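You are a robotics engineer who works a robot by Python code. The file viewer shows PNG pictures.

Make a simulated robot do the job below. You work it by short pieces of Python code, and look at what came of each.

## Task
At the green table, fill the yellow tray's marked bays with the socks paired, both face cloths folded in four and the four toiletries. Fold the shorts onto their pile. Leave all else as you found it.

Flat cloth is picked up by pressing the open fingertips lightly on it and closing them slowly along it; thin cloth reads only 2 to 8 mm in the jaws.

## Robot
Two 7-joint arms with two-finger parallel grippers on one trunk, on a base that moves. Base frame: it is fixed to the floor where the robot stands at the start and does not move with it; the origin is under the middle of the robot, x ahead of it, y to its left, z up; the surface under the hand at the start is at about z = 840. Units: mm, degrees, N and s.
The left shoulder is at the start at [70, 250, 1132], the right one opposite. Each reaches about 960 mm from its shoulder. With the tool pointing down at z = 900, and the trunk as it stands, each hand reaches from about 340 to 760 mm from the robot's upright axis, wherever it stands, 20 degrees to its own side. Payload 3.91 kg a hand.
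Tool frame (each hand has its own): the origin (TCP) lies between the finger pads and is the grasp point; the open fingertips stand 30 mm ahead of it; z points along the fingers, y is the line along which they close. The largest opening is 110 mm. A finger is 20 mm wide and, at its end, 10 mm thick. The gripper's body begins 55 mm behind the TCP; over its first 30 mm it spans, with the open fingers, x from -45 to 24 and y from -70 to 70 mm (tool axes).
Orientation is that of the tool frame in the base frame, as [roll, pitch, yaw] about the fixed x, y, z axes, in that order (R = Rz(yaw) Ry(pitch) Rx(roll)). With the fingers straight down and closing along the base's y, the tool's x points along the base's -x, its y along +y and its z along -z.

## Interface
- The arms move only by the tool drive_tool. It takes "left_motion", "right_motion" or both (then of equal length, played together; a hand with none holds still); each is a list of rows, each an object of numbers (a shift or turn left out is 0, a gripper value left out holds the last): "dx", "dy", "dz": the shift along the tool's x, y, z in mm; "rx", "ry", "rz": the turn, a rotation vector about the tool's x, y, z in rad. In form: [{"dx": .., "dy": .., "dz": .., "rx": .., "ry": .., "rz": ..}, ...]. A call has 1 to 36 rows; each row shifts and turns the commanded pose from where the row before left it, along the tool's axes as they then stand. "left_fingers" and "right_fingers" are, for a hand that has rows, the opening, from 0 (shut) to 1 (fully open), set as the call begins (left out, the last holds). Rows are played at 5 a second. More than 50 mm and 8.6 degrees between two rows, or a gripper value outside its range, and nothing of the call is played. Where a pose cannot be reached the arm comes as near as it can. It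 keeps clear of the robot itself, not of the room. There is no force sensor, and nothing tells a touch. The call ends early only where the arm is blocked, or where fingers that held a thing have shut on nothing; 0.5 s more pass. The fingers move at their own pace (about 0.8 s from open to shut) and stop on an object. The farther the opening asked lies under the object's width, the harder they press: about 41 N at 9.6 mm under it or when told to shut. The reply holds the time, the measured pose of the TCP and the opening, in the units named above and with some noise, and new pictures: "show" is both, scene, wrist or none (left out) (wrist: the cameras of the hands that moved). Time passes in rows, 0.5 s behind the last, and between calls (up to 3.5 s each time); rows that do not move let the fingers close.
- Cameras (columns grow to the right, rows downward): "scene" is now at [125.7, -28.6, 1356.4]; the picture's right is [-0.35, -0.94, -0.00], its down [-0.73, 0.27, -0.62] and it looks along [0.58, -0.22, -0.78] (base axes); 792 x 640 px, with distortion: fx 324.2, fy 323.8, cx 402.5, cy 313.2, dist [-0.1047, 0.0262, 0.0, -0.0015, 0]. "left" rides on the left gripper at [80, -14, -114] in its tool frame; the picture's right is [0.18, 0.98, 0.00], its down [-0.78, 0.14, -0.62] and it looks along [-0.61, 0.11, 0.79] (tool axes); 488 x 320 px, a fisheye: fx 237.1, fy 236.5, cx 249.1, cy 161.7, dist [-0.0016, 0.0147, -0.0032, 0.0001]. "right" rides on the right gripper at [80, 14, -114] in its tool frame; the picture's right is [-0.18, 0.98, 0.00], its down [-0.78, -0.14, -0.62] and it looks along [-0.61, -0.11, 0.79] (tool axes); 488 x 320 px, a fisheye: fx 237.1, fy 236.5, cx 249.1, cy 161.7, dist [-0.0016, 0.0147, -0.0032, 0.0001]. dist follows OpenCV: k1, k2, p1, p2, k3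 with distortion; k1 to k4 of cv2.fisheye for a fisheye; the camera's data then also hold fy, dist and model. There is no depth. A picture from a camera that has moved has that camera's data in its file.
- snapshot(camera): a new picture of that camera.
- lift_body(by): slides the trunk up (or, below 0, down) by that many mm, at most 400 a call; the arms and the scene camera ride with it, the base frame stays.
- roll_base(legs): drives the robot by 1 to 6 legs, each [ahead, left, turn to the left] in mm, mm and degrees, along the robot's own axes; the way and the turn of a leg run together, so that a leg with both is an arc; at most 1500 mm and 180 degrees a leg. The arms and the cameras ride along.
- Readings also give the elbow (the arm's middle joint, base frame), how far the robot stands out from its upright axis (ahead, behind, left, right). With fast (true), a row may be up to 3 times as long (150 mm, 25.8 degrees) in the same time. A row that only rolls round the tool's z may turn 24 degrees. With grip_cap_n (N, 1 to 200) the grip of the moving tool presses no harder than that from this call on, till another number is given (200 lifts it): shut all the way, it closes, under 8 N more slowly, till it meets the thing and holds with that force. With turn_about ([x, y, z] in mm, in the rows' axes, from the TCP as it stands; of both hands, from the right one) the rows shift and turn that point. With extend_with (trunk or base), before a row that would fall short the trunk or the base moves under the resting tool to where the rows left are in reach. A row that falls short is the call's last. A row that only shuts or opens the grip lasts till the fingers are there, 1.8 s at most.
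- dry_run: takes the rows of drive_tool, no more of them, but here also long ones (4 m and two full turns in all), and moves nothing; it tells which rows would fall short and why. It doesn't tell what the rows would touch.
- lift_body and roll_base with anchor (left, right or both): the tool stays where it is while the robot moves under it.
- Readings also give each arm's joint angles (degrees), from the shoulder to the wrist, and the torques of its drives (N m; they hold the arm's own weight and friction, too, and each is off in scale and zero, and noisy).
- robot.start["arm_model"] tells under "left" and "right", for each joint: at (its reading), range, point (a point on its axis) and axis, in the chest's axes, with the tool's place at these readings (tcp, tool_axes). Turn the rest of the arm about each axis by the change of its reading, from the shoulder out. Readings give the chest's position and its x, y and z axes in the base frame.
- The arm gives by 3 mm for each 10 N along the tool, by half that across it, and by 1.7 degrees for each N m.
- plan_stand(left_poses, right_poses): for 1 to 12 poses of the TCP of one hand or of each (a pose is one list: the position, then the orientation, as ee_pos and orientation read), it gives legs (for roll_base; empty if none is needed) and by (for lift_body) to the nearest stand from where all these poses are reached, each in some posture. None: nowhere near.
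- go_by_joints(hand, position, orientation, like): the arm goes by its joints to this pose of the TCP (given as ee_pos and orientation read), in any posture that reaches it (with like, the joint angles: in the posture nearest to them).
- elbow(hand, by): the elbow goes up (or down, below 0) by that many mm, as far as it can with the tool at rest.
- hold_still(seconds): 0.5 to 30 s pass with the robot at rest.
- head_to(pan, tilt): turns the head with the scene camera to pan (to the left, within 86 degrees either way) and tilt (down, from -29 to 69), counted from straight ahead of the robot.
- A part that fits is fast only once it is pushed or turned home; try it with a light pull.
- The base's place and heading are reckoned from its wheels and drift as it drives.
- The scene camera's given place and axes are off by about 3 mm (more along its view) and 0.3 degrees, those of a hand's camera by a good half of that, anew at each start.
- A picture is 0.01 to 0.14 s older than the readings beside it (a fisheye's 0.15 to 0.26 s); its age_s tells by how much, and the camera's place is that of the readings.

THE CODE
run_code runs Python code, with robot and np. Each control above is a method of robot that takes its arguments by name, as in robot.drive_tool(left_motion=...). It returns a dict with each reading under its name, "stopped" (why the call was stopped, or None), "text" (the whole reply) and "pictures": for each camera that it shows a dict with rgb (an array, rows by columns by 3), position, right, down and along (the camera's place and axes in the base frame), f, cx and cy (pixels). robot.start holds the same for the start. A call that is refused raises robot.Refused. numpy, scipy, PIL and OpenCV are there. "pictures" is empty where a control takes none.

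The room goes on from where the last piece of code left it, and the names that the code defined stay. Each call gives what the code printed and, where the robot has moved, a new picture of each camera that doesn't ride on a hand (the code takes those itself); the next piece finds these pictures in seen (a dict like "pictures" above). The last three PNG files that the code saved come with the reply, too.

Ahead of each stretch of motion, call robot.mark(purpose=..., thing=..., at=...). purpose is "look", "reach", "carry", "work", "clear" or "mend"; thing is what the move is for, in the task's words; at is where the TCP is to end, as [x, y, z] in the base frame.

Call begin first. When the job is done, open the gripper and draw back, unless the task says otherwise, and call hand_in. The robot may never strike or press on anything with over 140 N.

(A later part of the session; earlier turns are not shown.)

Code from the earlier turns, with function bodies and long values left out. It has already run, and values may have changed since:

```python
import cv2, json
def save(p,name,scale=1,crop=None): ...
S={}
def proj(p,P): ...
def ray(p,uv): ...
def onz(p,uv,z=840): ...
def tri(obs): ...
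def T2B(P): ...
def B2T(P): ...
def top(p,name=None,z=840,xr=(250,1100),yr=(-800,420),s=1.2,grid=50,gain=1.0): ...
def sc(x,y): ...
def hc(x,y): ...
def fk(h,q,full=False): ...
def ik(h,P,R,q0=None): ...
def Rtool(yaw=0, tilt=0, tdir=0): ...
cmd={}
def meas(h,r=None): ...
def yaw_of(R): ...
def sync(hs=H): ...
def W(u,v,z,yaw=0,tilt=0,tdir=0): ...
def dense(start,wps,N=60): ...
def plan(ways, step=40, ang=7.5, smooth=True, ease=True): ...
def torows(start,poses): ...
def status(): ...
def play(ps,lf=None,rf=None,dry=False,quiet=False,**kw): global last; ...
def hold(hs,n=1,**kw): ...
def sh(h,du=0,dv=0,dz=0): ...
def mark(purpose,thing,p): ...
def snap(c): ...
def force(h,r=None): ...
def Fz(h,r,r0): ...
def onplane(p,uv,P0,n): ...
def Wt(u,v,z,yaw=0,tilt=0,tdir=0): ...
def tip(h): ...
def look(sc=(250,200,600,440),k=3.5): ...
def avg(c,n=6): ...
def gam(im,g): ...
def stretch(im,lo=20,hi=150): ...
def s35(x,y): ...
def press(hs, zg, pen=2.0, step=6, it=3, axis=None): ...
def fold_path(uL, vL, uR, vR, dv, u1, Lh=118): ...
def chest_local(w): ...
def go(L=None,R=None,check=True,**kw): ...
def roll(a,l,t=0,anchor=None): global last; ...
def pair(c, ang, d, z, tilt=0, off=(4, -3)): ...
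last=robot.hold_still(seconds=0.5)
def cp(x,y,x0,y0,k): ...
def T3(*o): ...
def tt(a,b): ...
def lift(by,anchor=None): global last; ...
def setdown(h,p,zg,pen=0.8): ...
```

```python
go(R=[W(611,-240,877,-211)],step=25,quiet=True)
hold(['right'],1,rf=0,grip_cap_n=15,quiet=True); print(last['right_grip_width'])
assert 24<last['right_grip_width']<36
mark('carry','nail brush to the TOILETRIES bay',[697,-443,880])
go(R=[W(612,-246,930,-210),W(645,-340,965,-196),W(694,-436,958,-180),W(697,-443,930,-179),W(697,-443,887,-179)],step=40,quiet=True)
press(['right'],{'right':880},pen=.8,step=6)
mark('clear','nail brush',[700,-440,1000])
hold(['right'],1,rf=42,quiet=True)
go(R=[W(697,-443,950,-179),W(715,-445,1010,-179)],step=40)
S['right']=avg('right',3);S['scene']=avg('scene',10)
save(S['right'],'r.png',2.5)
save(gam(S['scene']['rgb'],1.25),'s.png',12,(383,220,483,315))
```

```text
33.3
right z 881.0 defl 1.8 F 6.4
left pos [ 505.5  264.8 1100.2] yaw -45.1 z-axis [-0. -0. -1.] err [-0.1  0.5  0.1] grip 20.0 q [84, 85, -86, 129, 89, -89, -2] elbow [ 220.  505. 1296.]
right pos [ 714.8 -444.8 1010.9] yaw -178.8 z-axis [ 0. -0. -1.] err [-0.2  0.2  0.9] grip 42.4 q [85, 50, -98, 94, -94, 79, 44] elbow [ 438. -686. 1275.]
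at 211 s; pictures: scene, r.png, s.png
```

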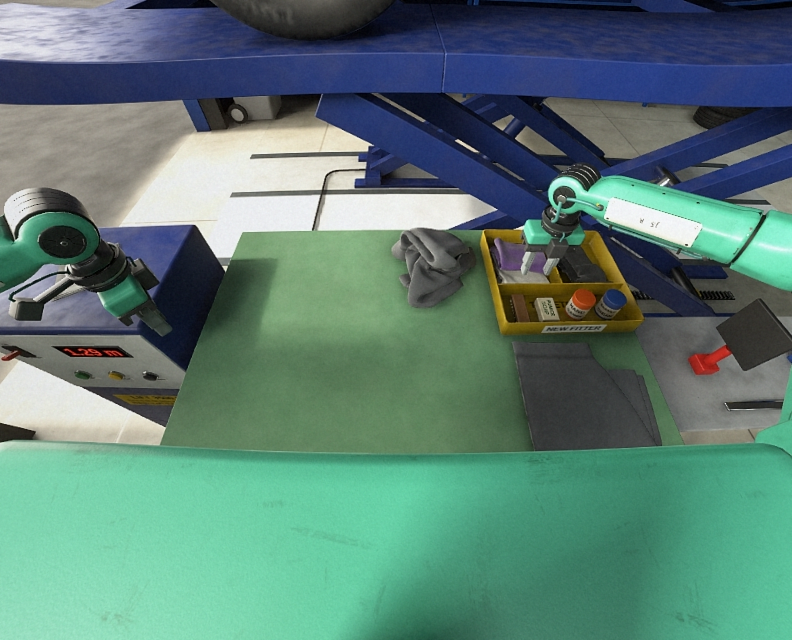

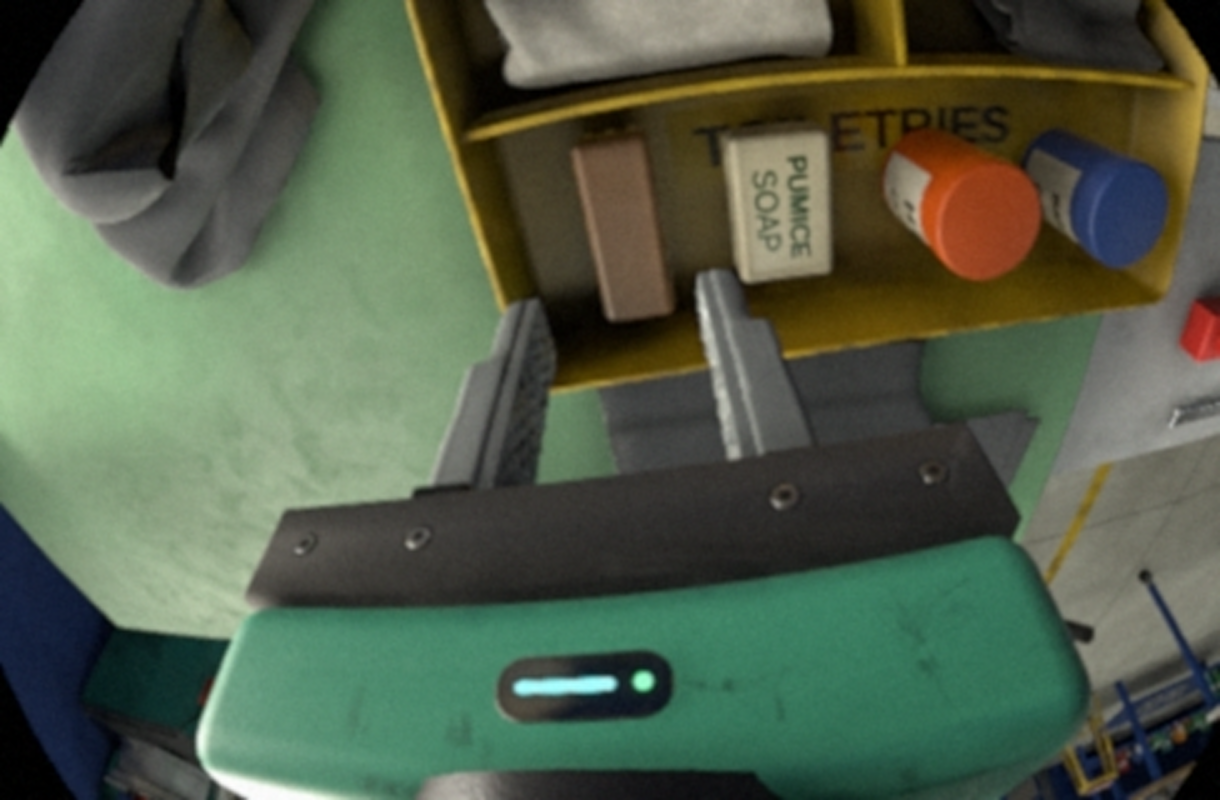

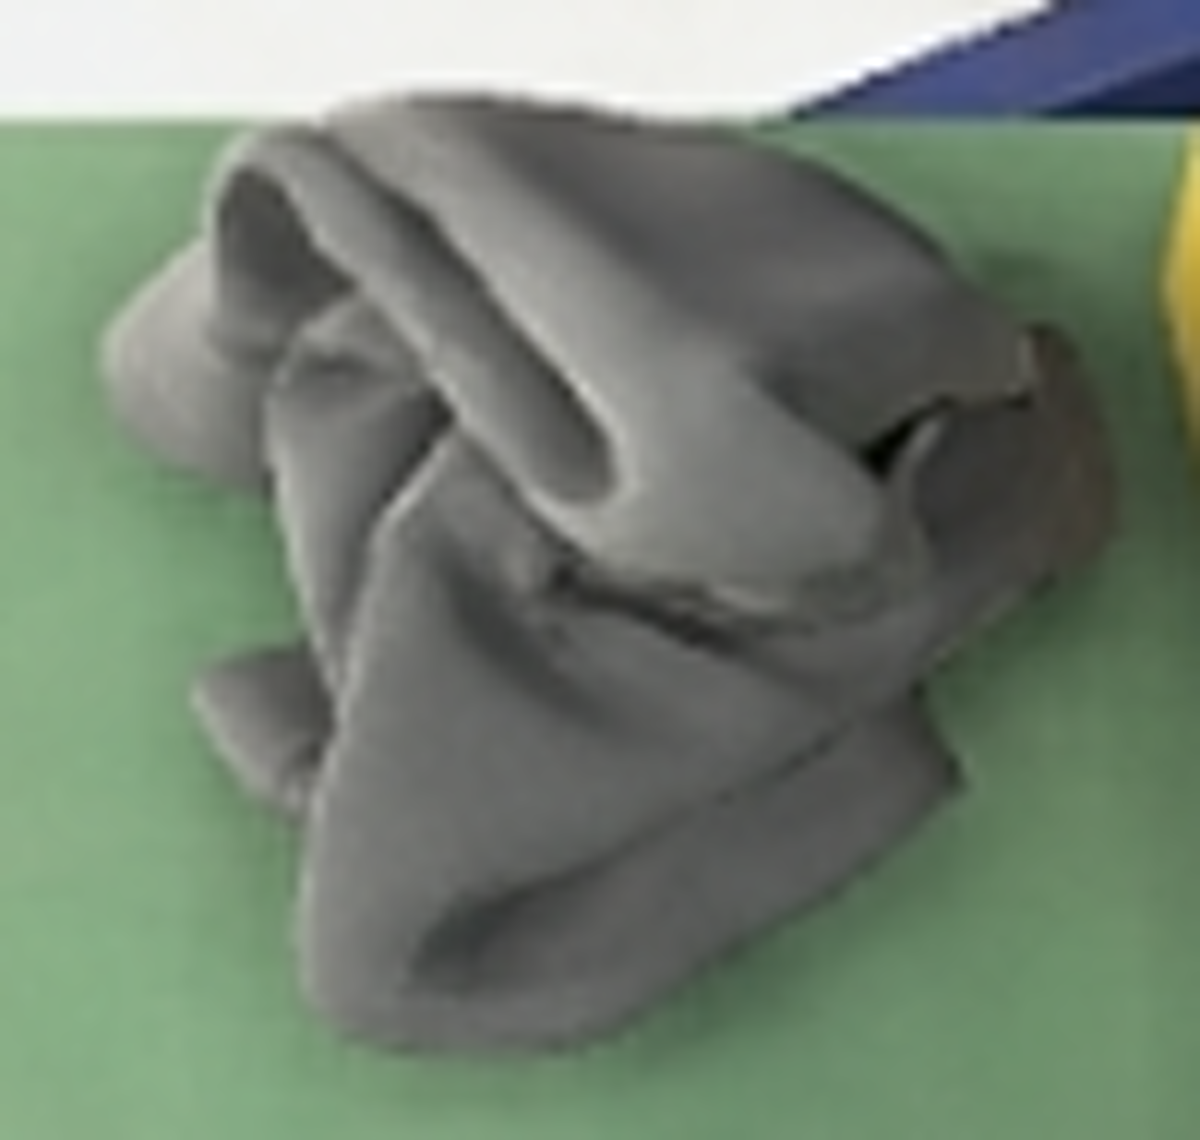

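```python
mark('reach','shorts, waistband corners',[795,-210,985])
Lw=[Wt(680,100,1030,-70,5),Wt(800,-85,955,-90,8,-60)]
Rw=[Wt(750,-380,985,-205,0),Wt(785,-300,960,-236,0)]
go(L=Lw,R=Rw,lf=40,rf=40,step=45,ang=8.4)
S['left']=avg('left',4);S['right']=avg('right',4)
save(gam(S['left']['rgb'],1.2),'l.png',4.5,(110,0,400,210));save(gam(S['right']['rgb'],1.3),'r.png',4.5,(90,0,400,210))
```

```text
left pos [798.3 -79.9 983.5] yaw -89.5 z-axis [ 0.07 -0.12 -0.99] err [ 0.4  1.5 -1.2] grip 40.0 q [76, 19, -86, 72, 79, -77, -37] elbow [ 540.  223. 1212.]
right pos [ 784.7 -301.1  990.3] yaw 123.9 z-axis [-0. -0. -1.] err [-0.3 -1.1  0.3] grip 39.3 q [82, 28, -95, 77, -95, 80, 106] elbow [ 527. -563. 1251.]
at 215 s; pictures: scene, l.png, r.png
```

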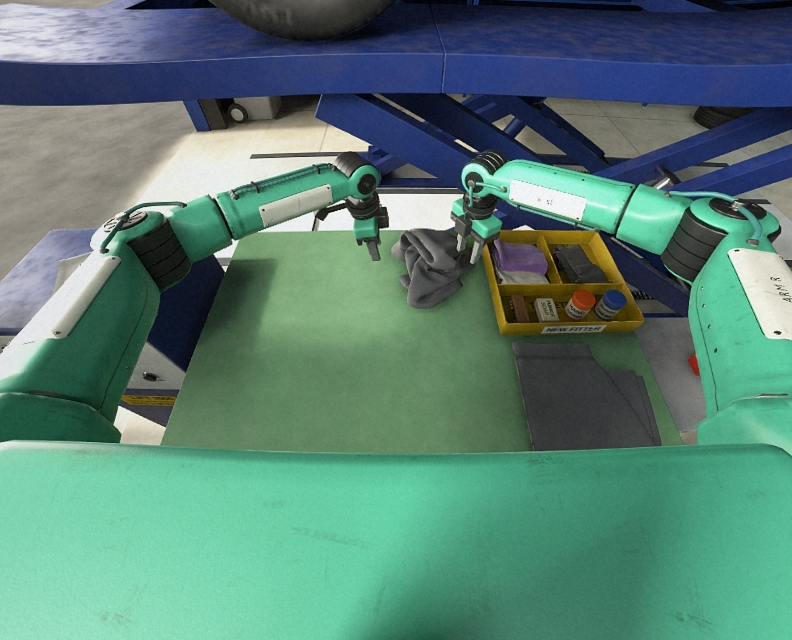

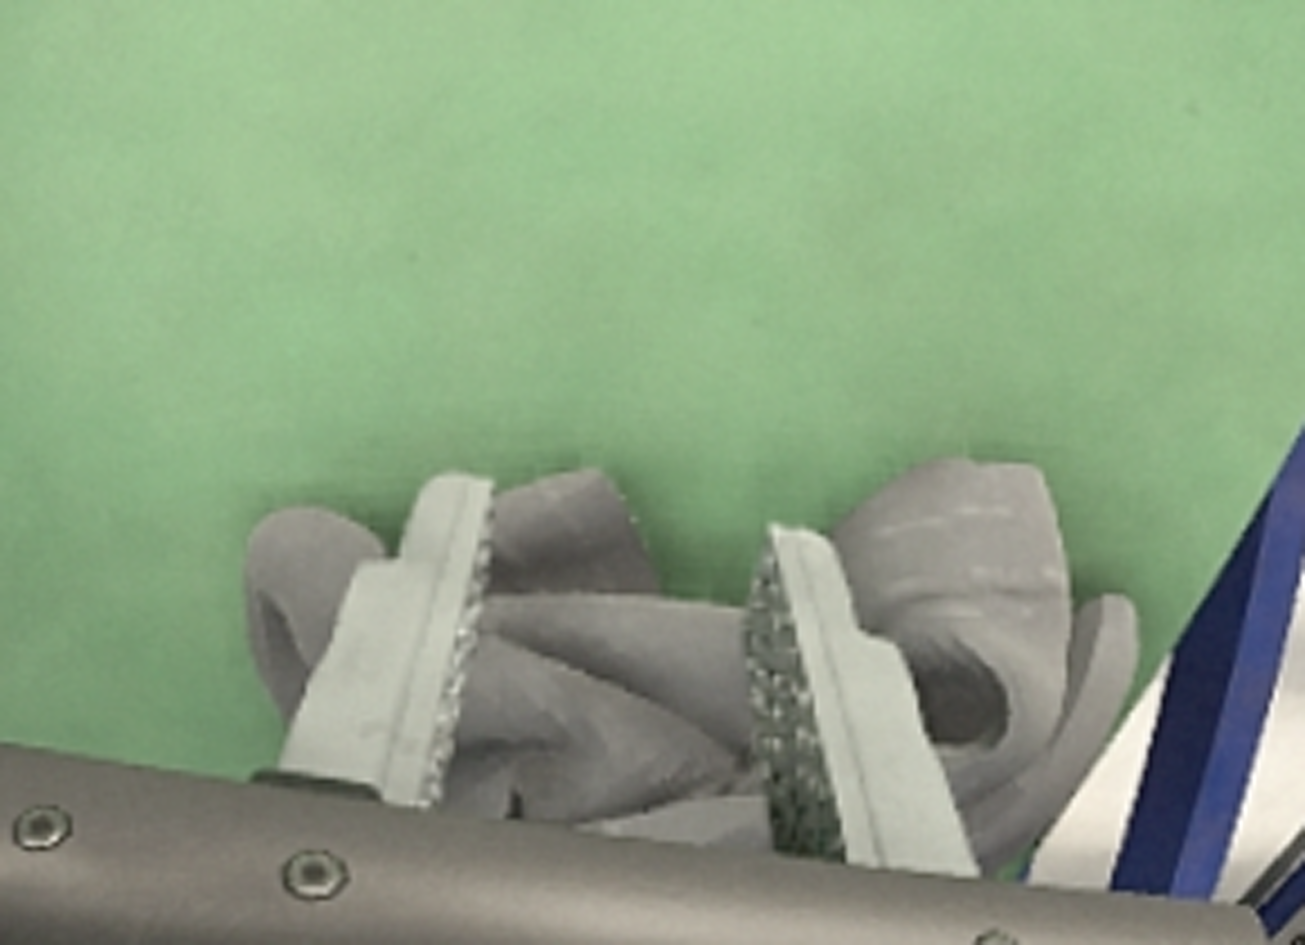

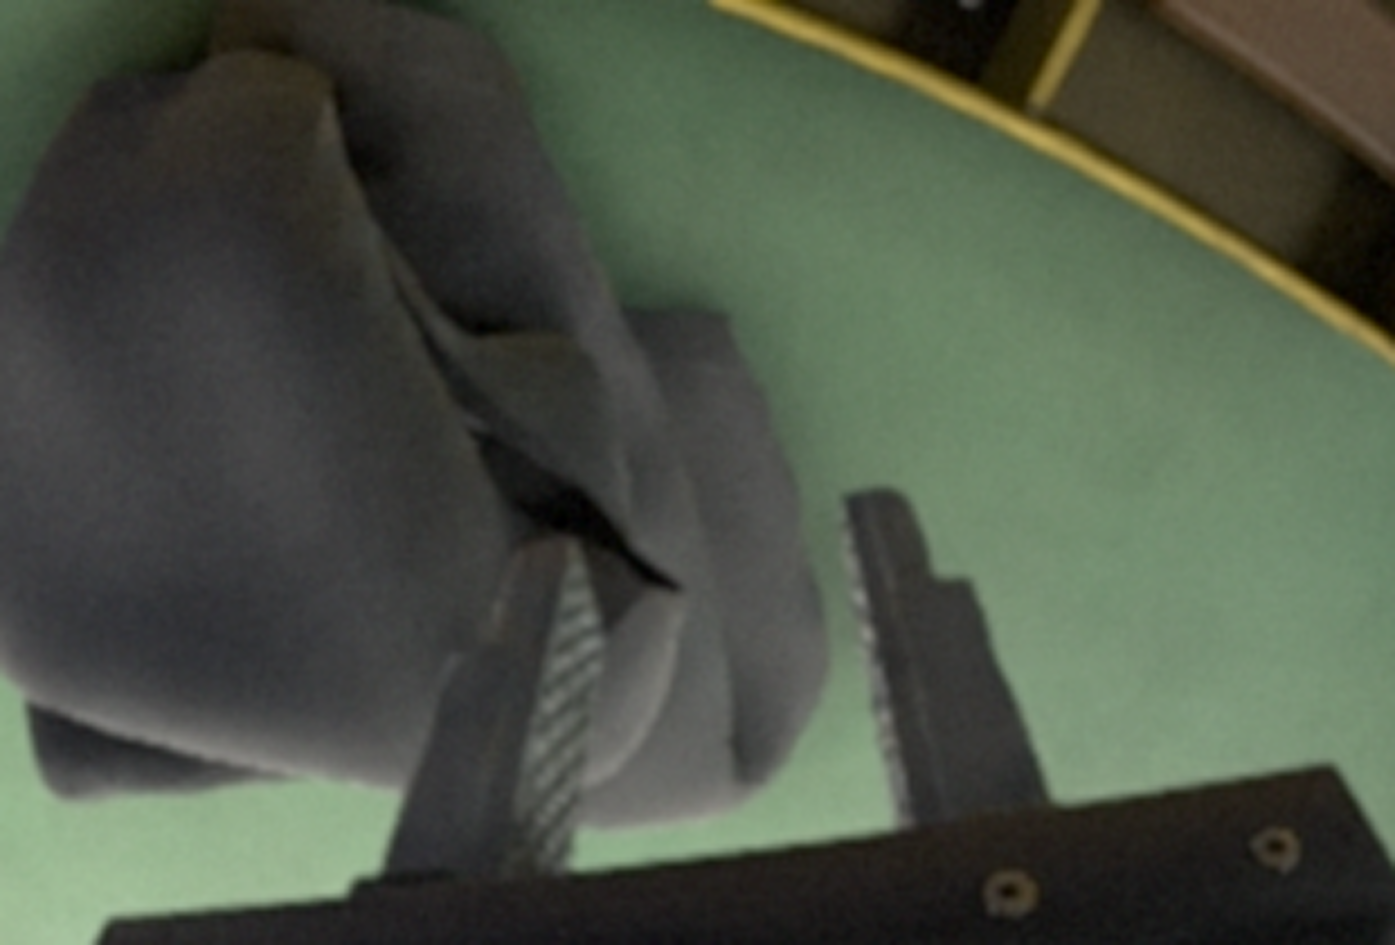

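```python
def clahe(im,c=3):
    lab=cv2.cvtColor(im,cv2.COLOR_RGB2LAB); lab[...,0]=cv2.createCLAHE(c,(3,3)).apply(lab[...,0]); return cv2.cvtColor(lab,cv2.COLOR_LAB2RGB)
S['left']=avg('left',12);S['right']=avg('right',12);S['scene']=avg('scene',12)
save(stretch(S['left']['rgb'],50,190),'l.png',7,(160,90,375,200))
a=top(S['right'],xr=(690,1020),yr=(-400,-90),s=3,z=850,grid=50);
save(stretch(a,20,130),'r.png')
save(stretch(S['scene']['rgb'],40,170),'s.png',12,(383,220,483,315))
```

```text
at 215 s; pictures: l.png, r.png, s.png
```

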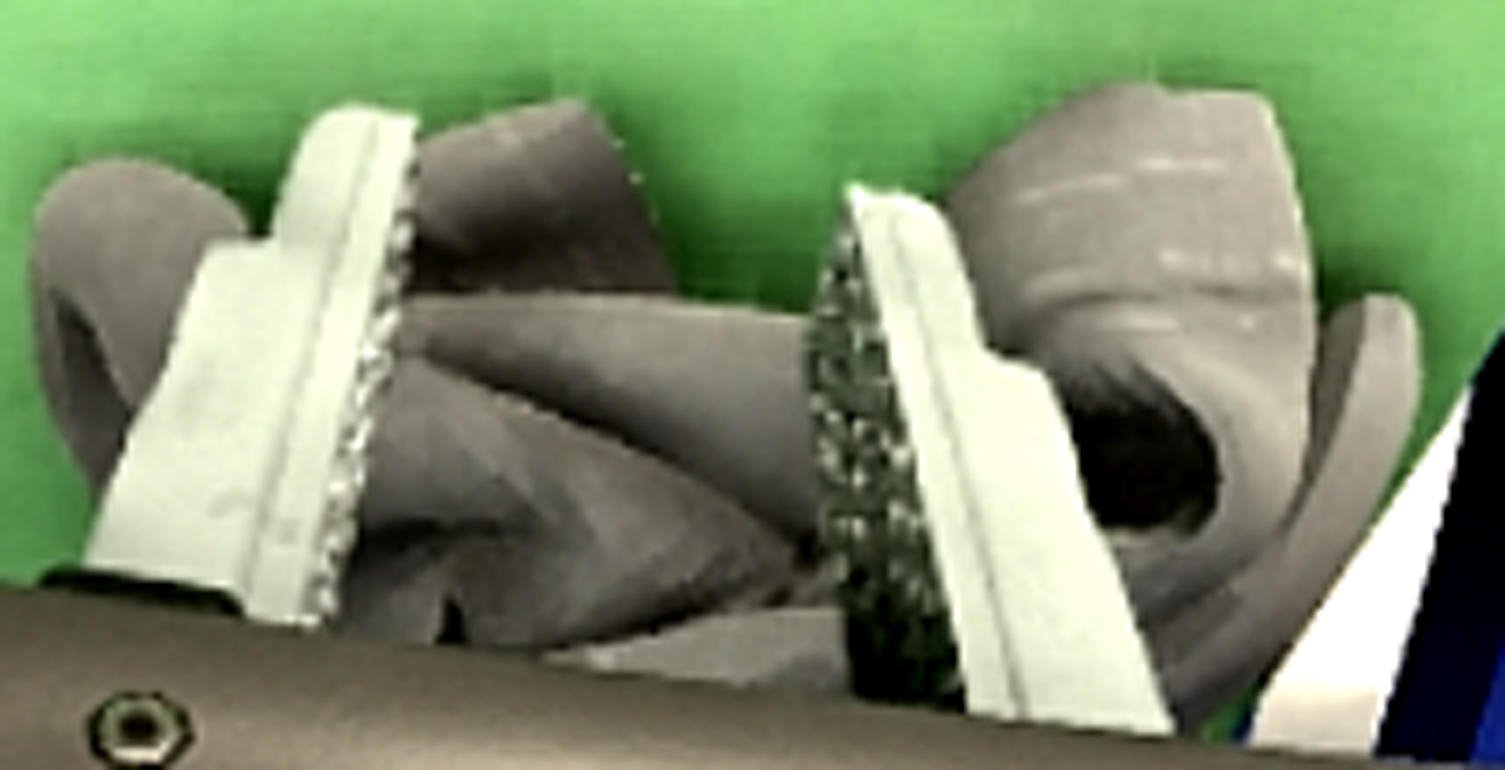

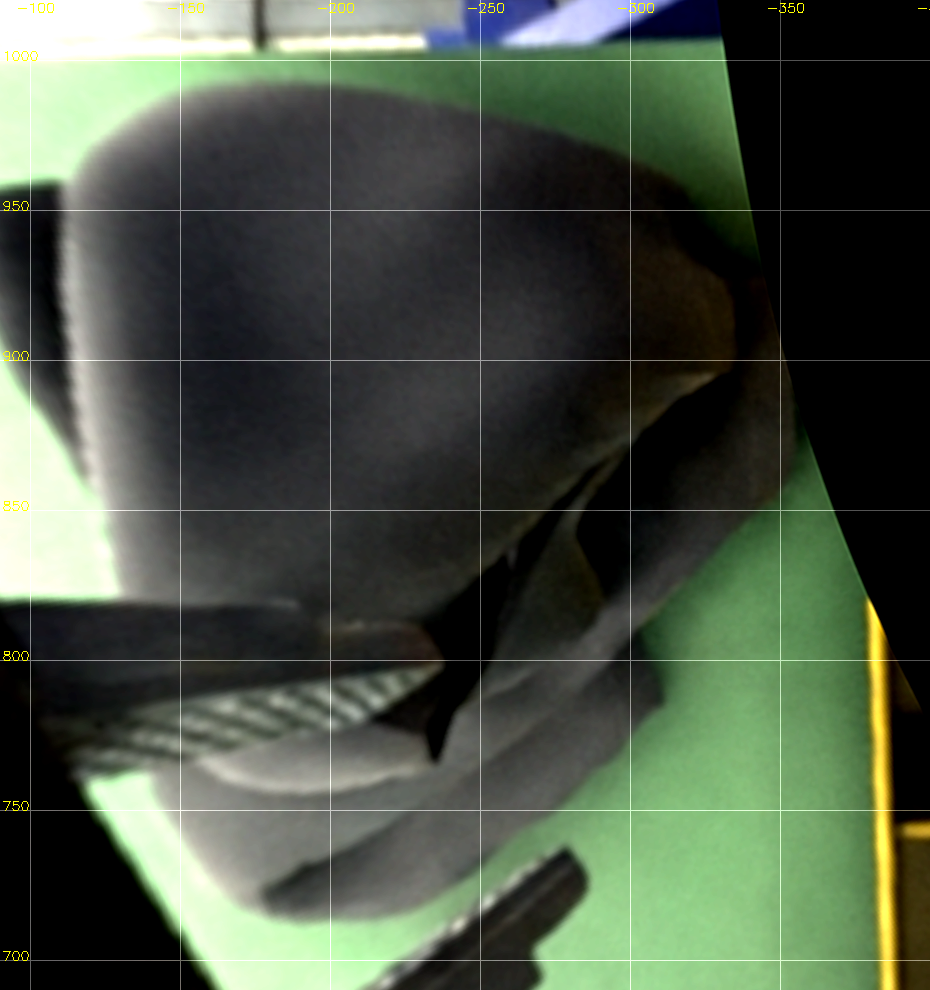

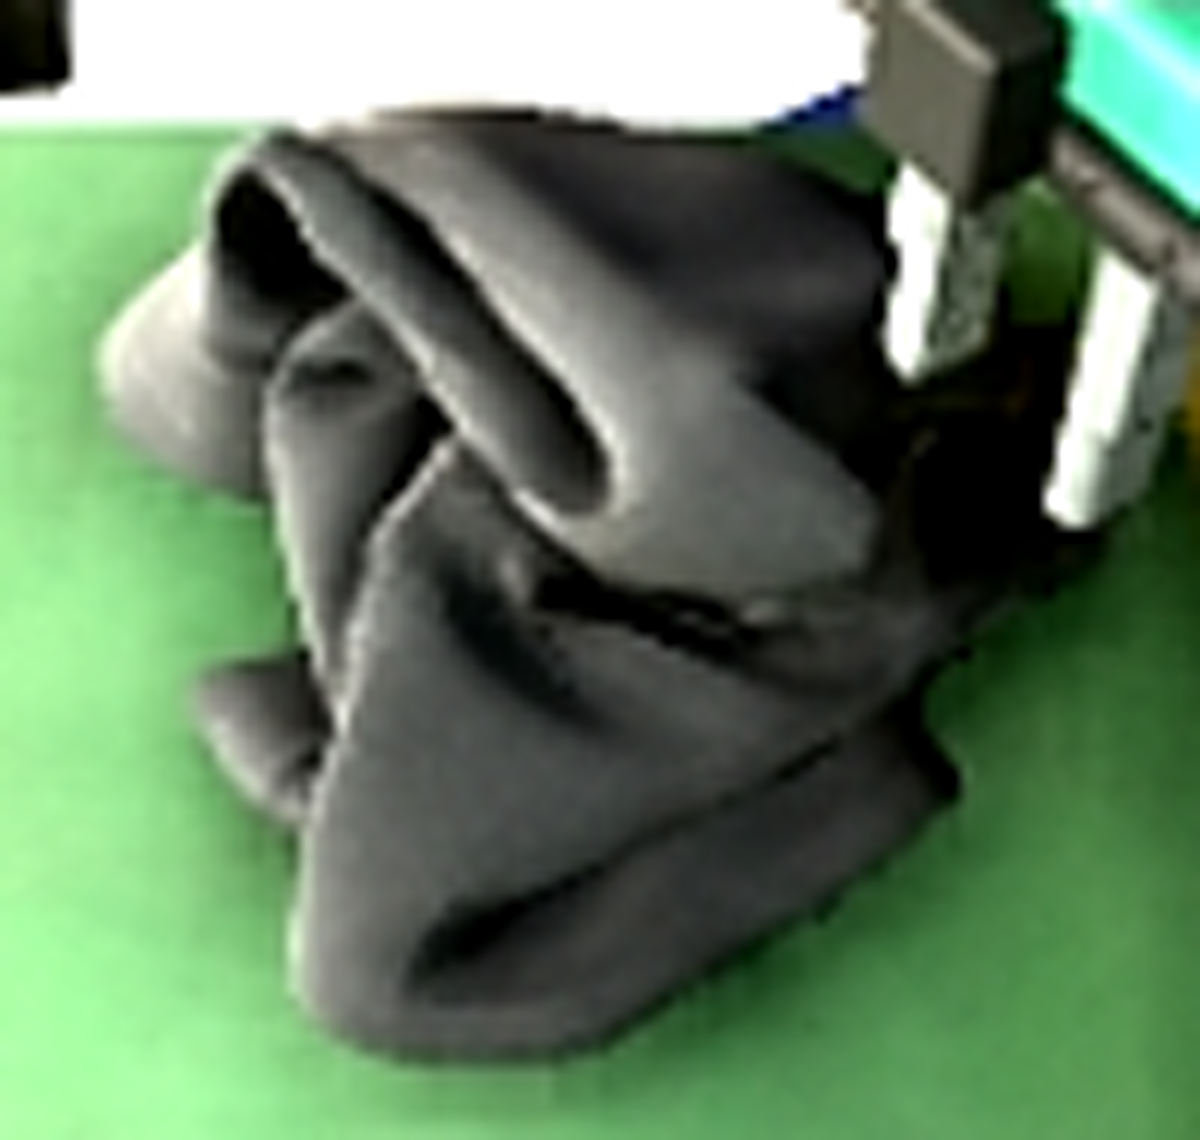

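```python
for z in [842,850,860]:
    X=B2T(onz(S['left'],[cp(*q,160,90,7) for q in [(1268,93),(1130,85),(950,205),(1312,290),(1010,320)]],z)); print(z,X.round()[:,:2].tolist(), ((proj(S['scene'],T2B(X))-[383,220])*12).round().tolist())
mark('reach','shorts, waistband corner',[925,-105,905])
lift(-85,anchor='both')
Lw=[Wt(870,-85,940,-65,22,-55),Wt(925,-108,885,-50,33,-50)]
Rw=[Wt(700,-330,985,-245,0),Wt(620,-350,1000,-255,0)]
go(L=Lw,R=Rw,step=35)
S['left']=avg('left',6);S['scene']=avg('scene',4)
save(stretch(S['left']['rgb'],40,200),'l.png',5,(130,30,390,200))
top(S['left'],'r.png',xr=(860,1020),yr=(-200,-40),s=5,z=845,grid=20)
```

```text
842 [[929.0, -108.0], [903.0, -112.0], [878.0, -144.0], [959.0, -149.0], [899.0, -168.0]] [[101.0, 355.0], [117.0, 432.0], [246.0, 506.0], [266.0, 272.0], [345.0, 445.0]]
850 [[924.0, -104.0], [898.0, -108.0], [875.0, -139.0], [953.0, -144.0], [895.0, -162.0]] [[84.0, 345.0], [99.0, 421.0], [225.0, 492.0], [245.0, 265.0], [322.0, 433.0]]
860 [[918.0, -99.0], [893.0, -103.0], [871.0, -132.0], [946.0, -137.0], [890.0, -155.0]] [[61.0, 334.0], [75.0, 407.0], [197.0, 475.0], [219.0, 255.0], [292.0, 418.0]]
chest z 1219.2 None
left pos [915.5 -96.4 909.6] yaw -50.0 z-axis [ 0.35 -0.42 -0.84] err [ 1.  -0.9 -0.6] grip 40.0 q [72, 15, -77, 54, 80, -54, -15] elbow [ 541.  195. 1101.]
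right pos [ 619.8 -349.1 1029.1] yaw 105.2 z-axis [ 0.  0. -1.] err [-0.2  0.9 -0.9] grip 39.3 q [93, 49, -92, 115, -89, 89, 141] elbow [ 447. -680. 1228.]
at 219 s; pictures: scene, l.png, r.png
```

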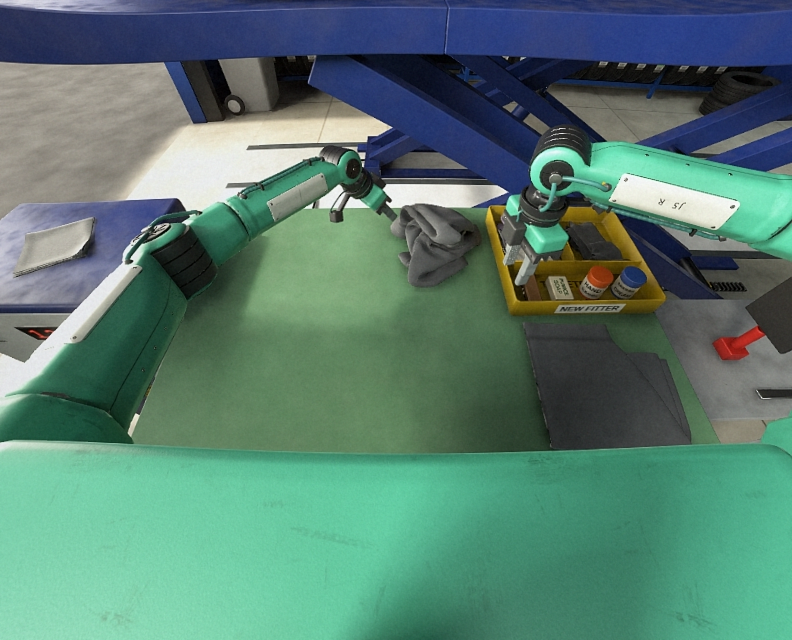

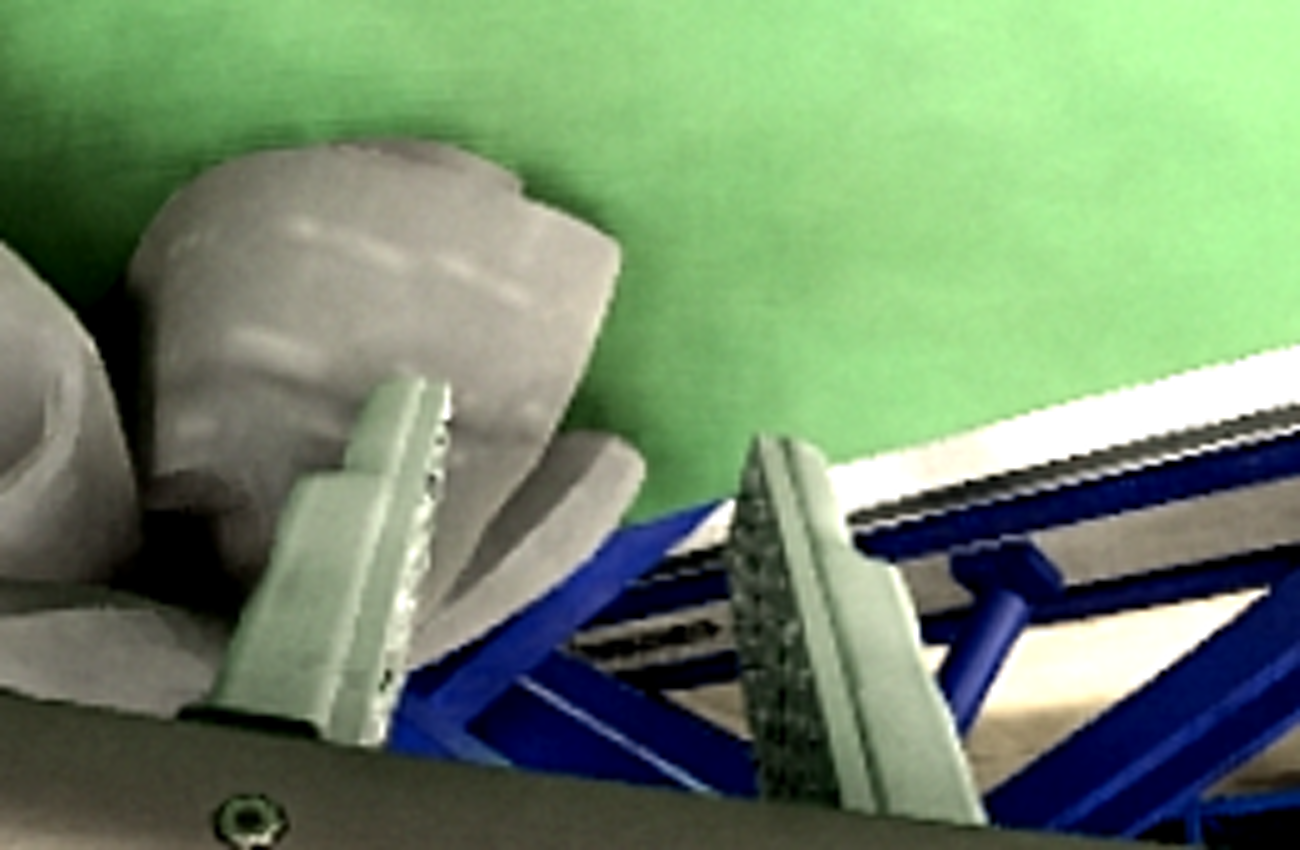

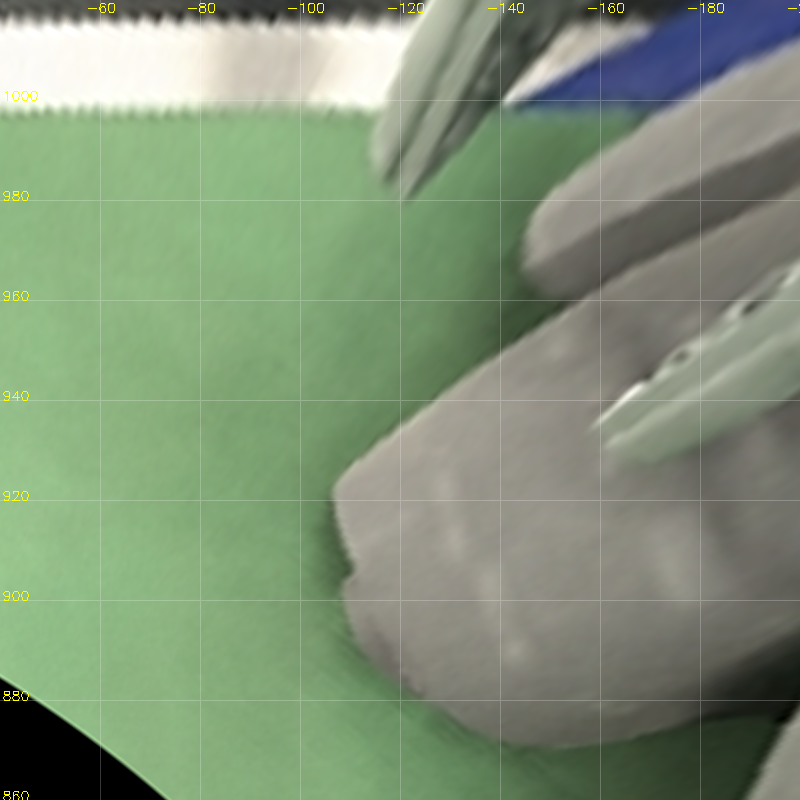

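```python
mark('reach','shorts, waistband corner',[912,-110,871])
go(L=[Wt(920,-117,866,-47,27,-47),Wt(921,-119,852,-47,25,-47)],lf=44,step=15,quiet=True)
a=snap('left')
zt=cmd['left'][0][2]-852
press(['left'],{'left':844+zt},pen=1.8)
b=snap('left')
hold(['left'],1,lf=0,grip_cap_n=7.5)
c=snap('left'); save(np.hstack([q['rgb'][20:200,150:350] for q in (a,b,c)]),'l.png',2.6)
```

```text
left z 871.2 defl 1.8 F 3.4
left pos [ 913.3 -110.7  871.3] yaw -47.3 z-axis [ 0.29 -0.31 -0.9 ] err [ 0.9 -1.   1.5] grip 0.0 q [72, 9, -79, 46, 77, -58, -13] elbow [ 546.  151. 1097.]
right pos [ 619.7 -349.3 1029.1] yaw 105.2 z-axis [ 0.  0. -1.] err [-0.3  0.7 -0.9] grip 39.3 q [93, 49, -92, 115, -89, 89, 141] elbow [ 448. -679. 1228.]
at 225 s; pictures: scene, l.png
```

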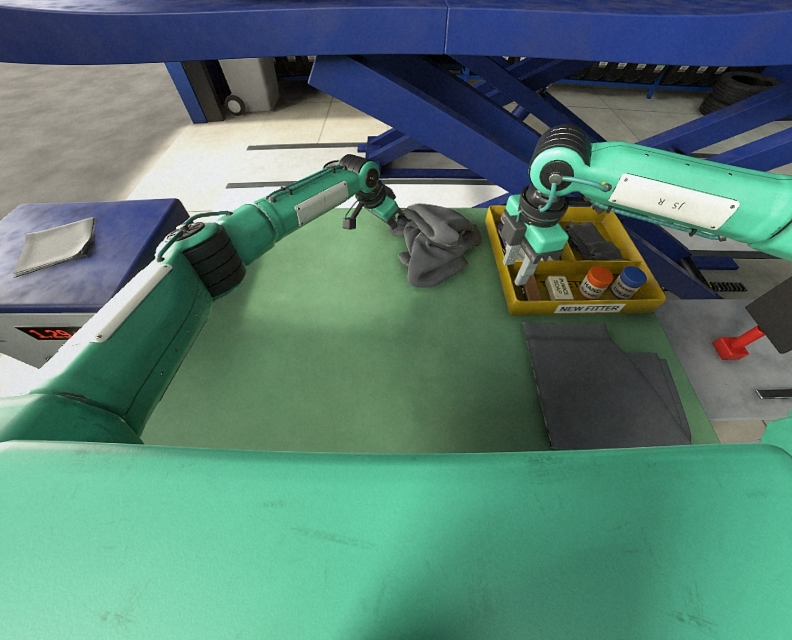

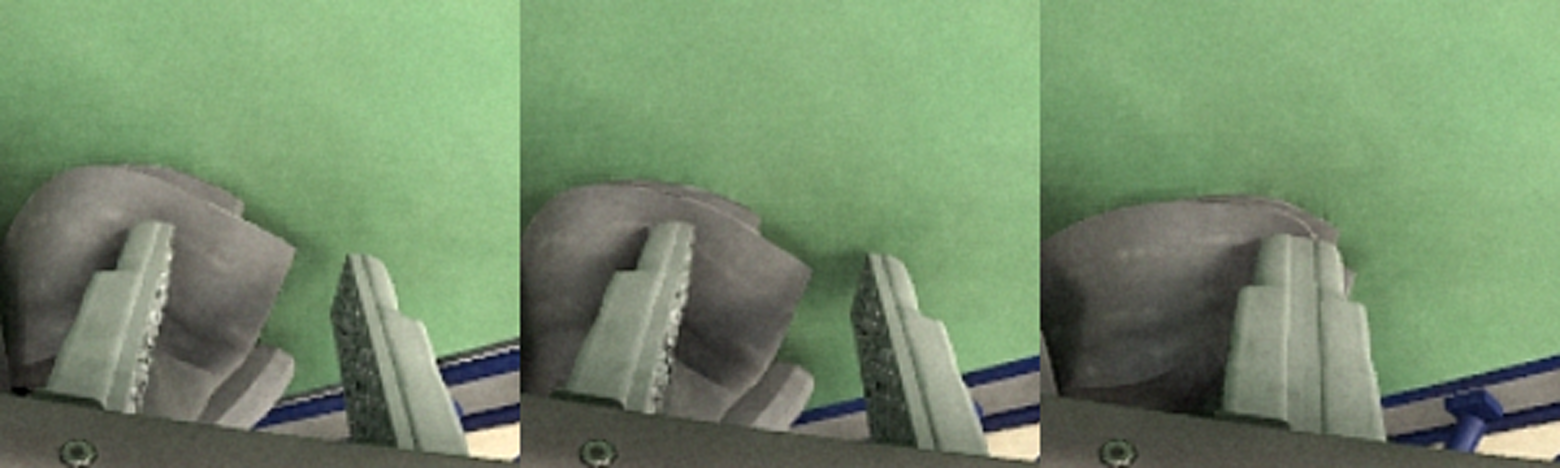

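```python
mark('mend','shorts, waistband corner',[900,-115,895])
go(L=[Wt(914,-116,868,-47,25,-47)],step=15,quiet=True)
hold(['left'],1,lf=38,quiet=True)
S['left']=avg('left',6)
save(stretch(S['left']['rgb'],40,200),'l.png',5,(130,30,390,200))
top(S['left'],'r.png',xr=(860,1020),yr=(-200,-40),s=5,z=846,grid=20)
```

```text
at 226 s; pictures: scene, l.png, r.png
```

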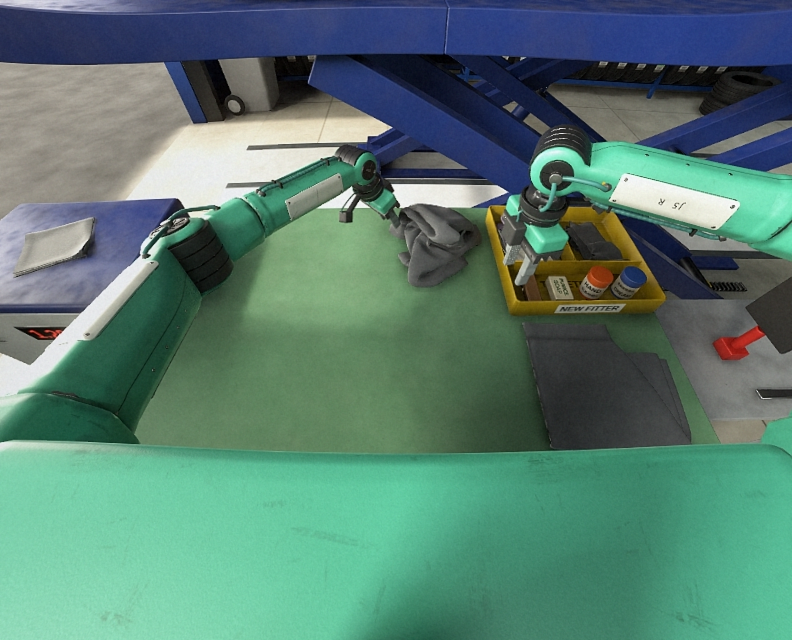

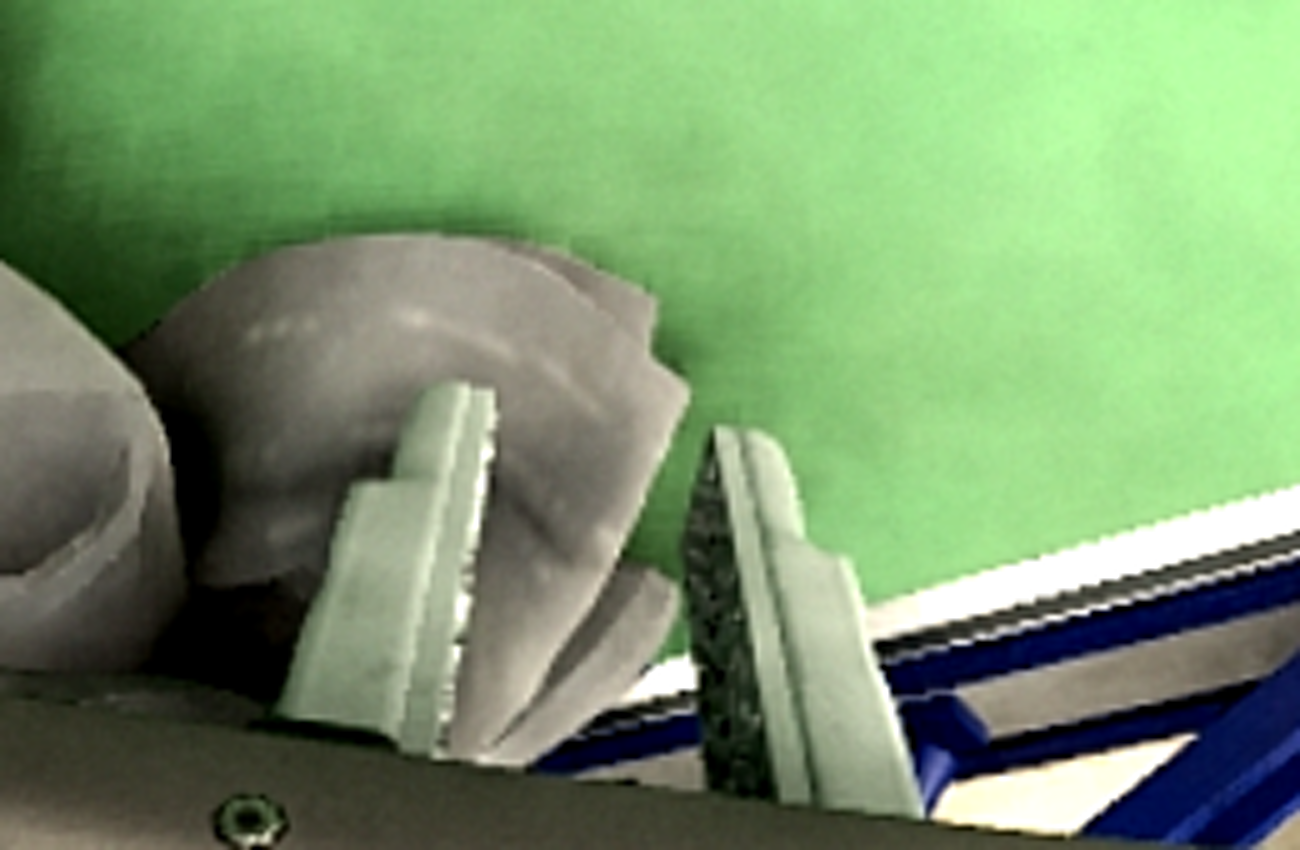

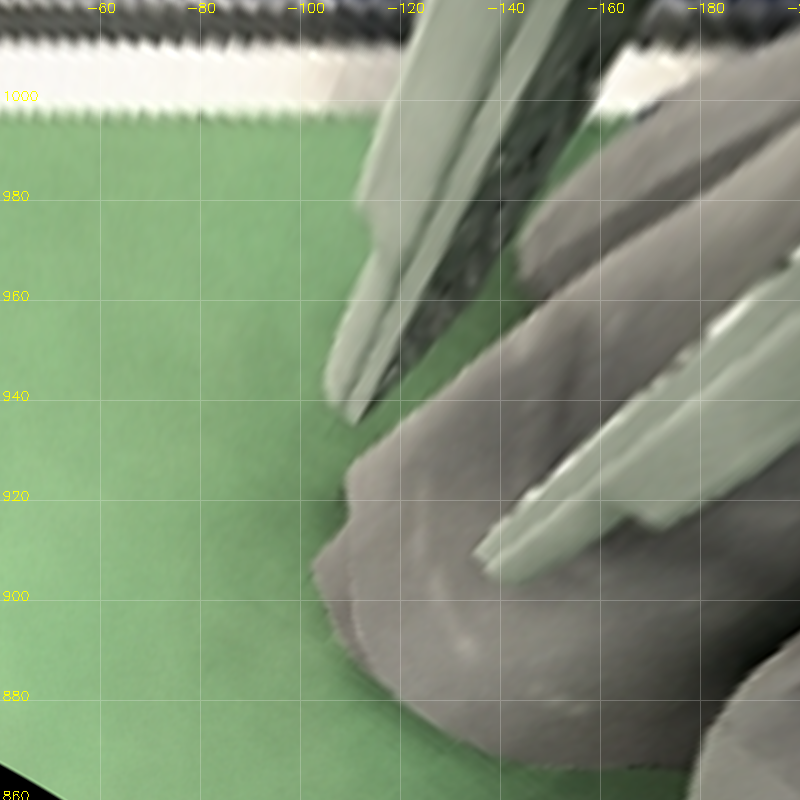

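```python
mark('mend','shorts, waistband corner',[897,-125,872])
go(L=[Wt(908,-133,868,-47,25,-47),Wt(906,-135,854,-47,25,-47)],step=15,quiet=True)
a=snap('left')
press(['left'],{'left':872},pen=2.2)
b=snap('left')
hold(['left'],1,lf=0,grip_cap_n=7.5)
c=snap('left'); save(np.hstack([q['rgb'][20:200,150:350] for q in (a,b,c)]),'l.png',2.6)
```

```text
left z 870.8 defl 1.0 F 1.7
left z 870.5 defl 2.1 F 3.2
left pos [ 898.2 -126.9  870.8] yaw -47.4 z-axis [ 0.29 -0.31 -0.9 ] err [ 0.8 -1.1  2. ] grip 9.5 q [72, 9, -81, 50, 76, -58, -9] elbow [ 546.  155. 1095.]
right pos [ 619.5 -349.4 1029.2] yaw 105.2 z-axis [ 0.  0. -1.] err [-0.5  0.6 -0.8] grip 39.3 q [93, 49, -92, 115, -89, 88, 141] elbow [ 448. -679. 1229.]
at 231 s; pictures: scene, l.png
```

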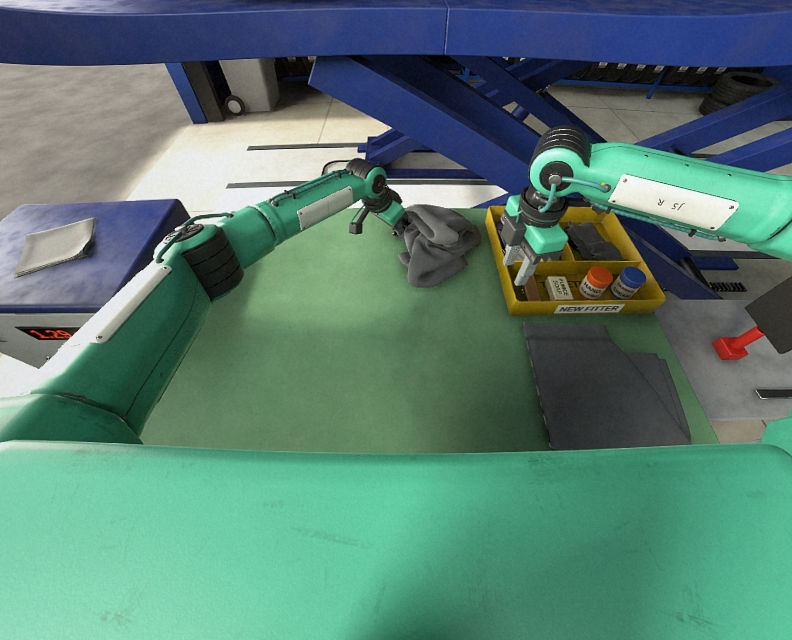

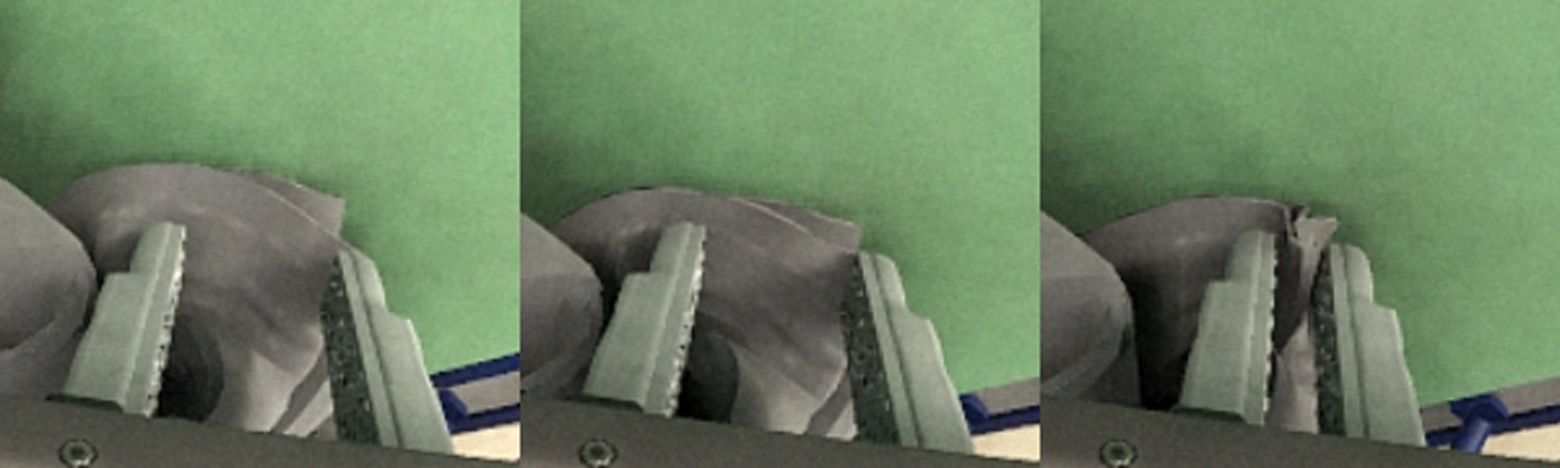

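```python
mark('carry','shorts, lift to shake out',[690,60,1190])
hold(['left'],1,grip_cap_n=40,quiet=True)
go(L=[Wt(870,-100,885,-47,24,-47),Wt(770,0,1010,-47,22,-40),Wt(700,70,1160,-47,25,-30)],step=28)
S['left']=avg('left',3);S['scene']=avg('scene',6)
save(gam(S['scene']['rgb'],1.3),'s.png',4.5,(220,100,500,340)); save(S['left'],'l.png',2.5)
```

```text
left pos [ 689.6   76.4 1186.8] yaw -46.0 z-axis [ 0.36 -0.21 -0.91] err [ 0.6  0.  -0.4] grip 5.9 q [93, 52, -71, 111, 87, -88, 11] elbow [ 428.  411. 1236.]
right pos [ 620.1 -348.3 1029.2] yaw 105.2 z-axis [ 0.  0. -1.] err [ 0.1  1.7 -0.8] grip 39.3 q [93, 49, -92, 115, -89, 89, 141] elbow [ 447. -680. 1228.]
at 236 s; pictures: scene, s.png, l.png
```

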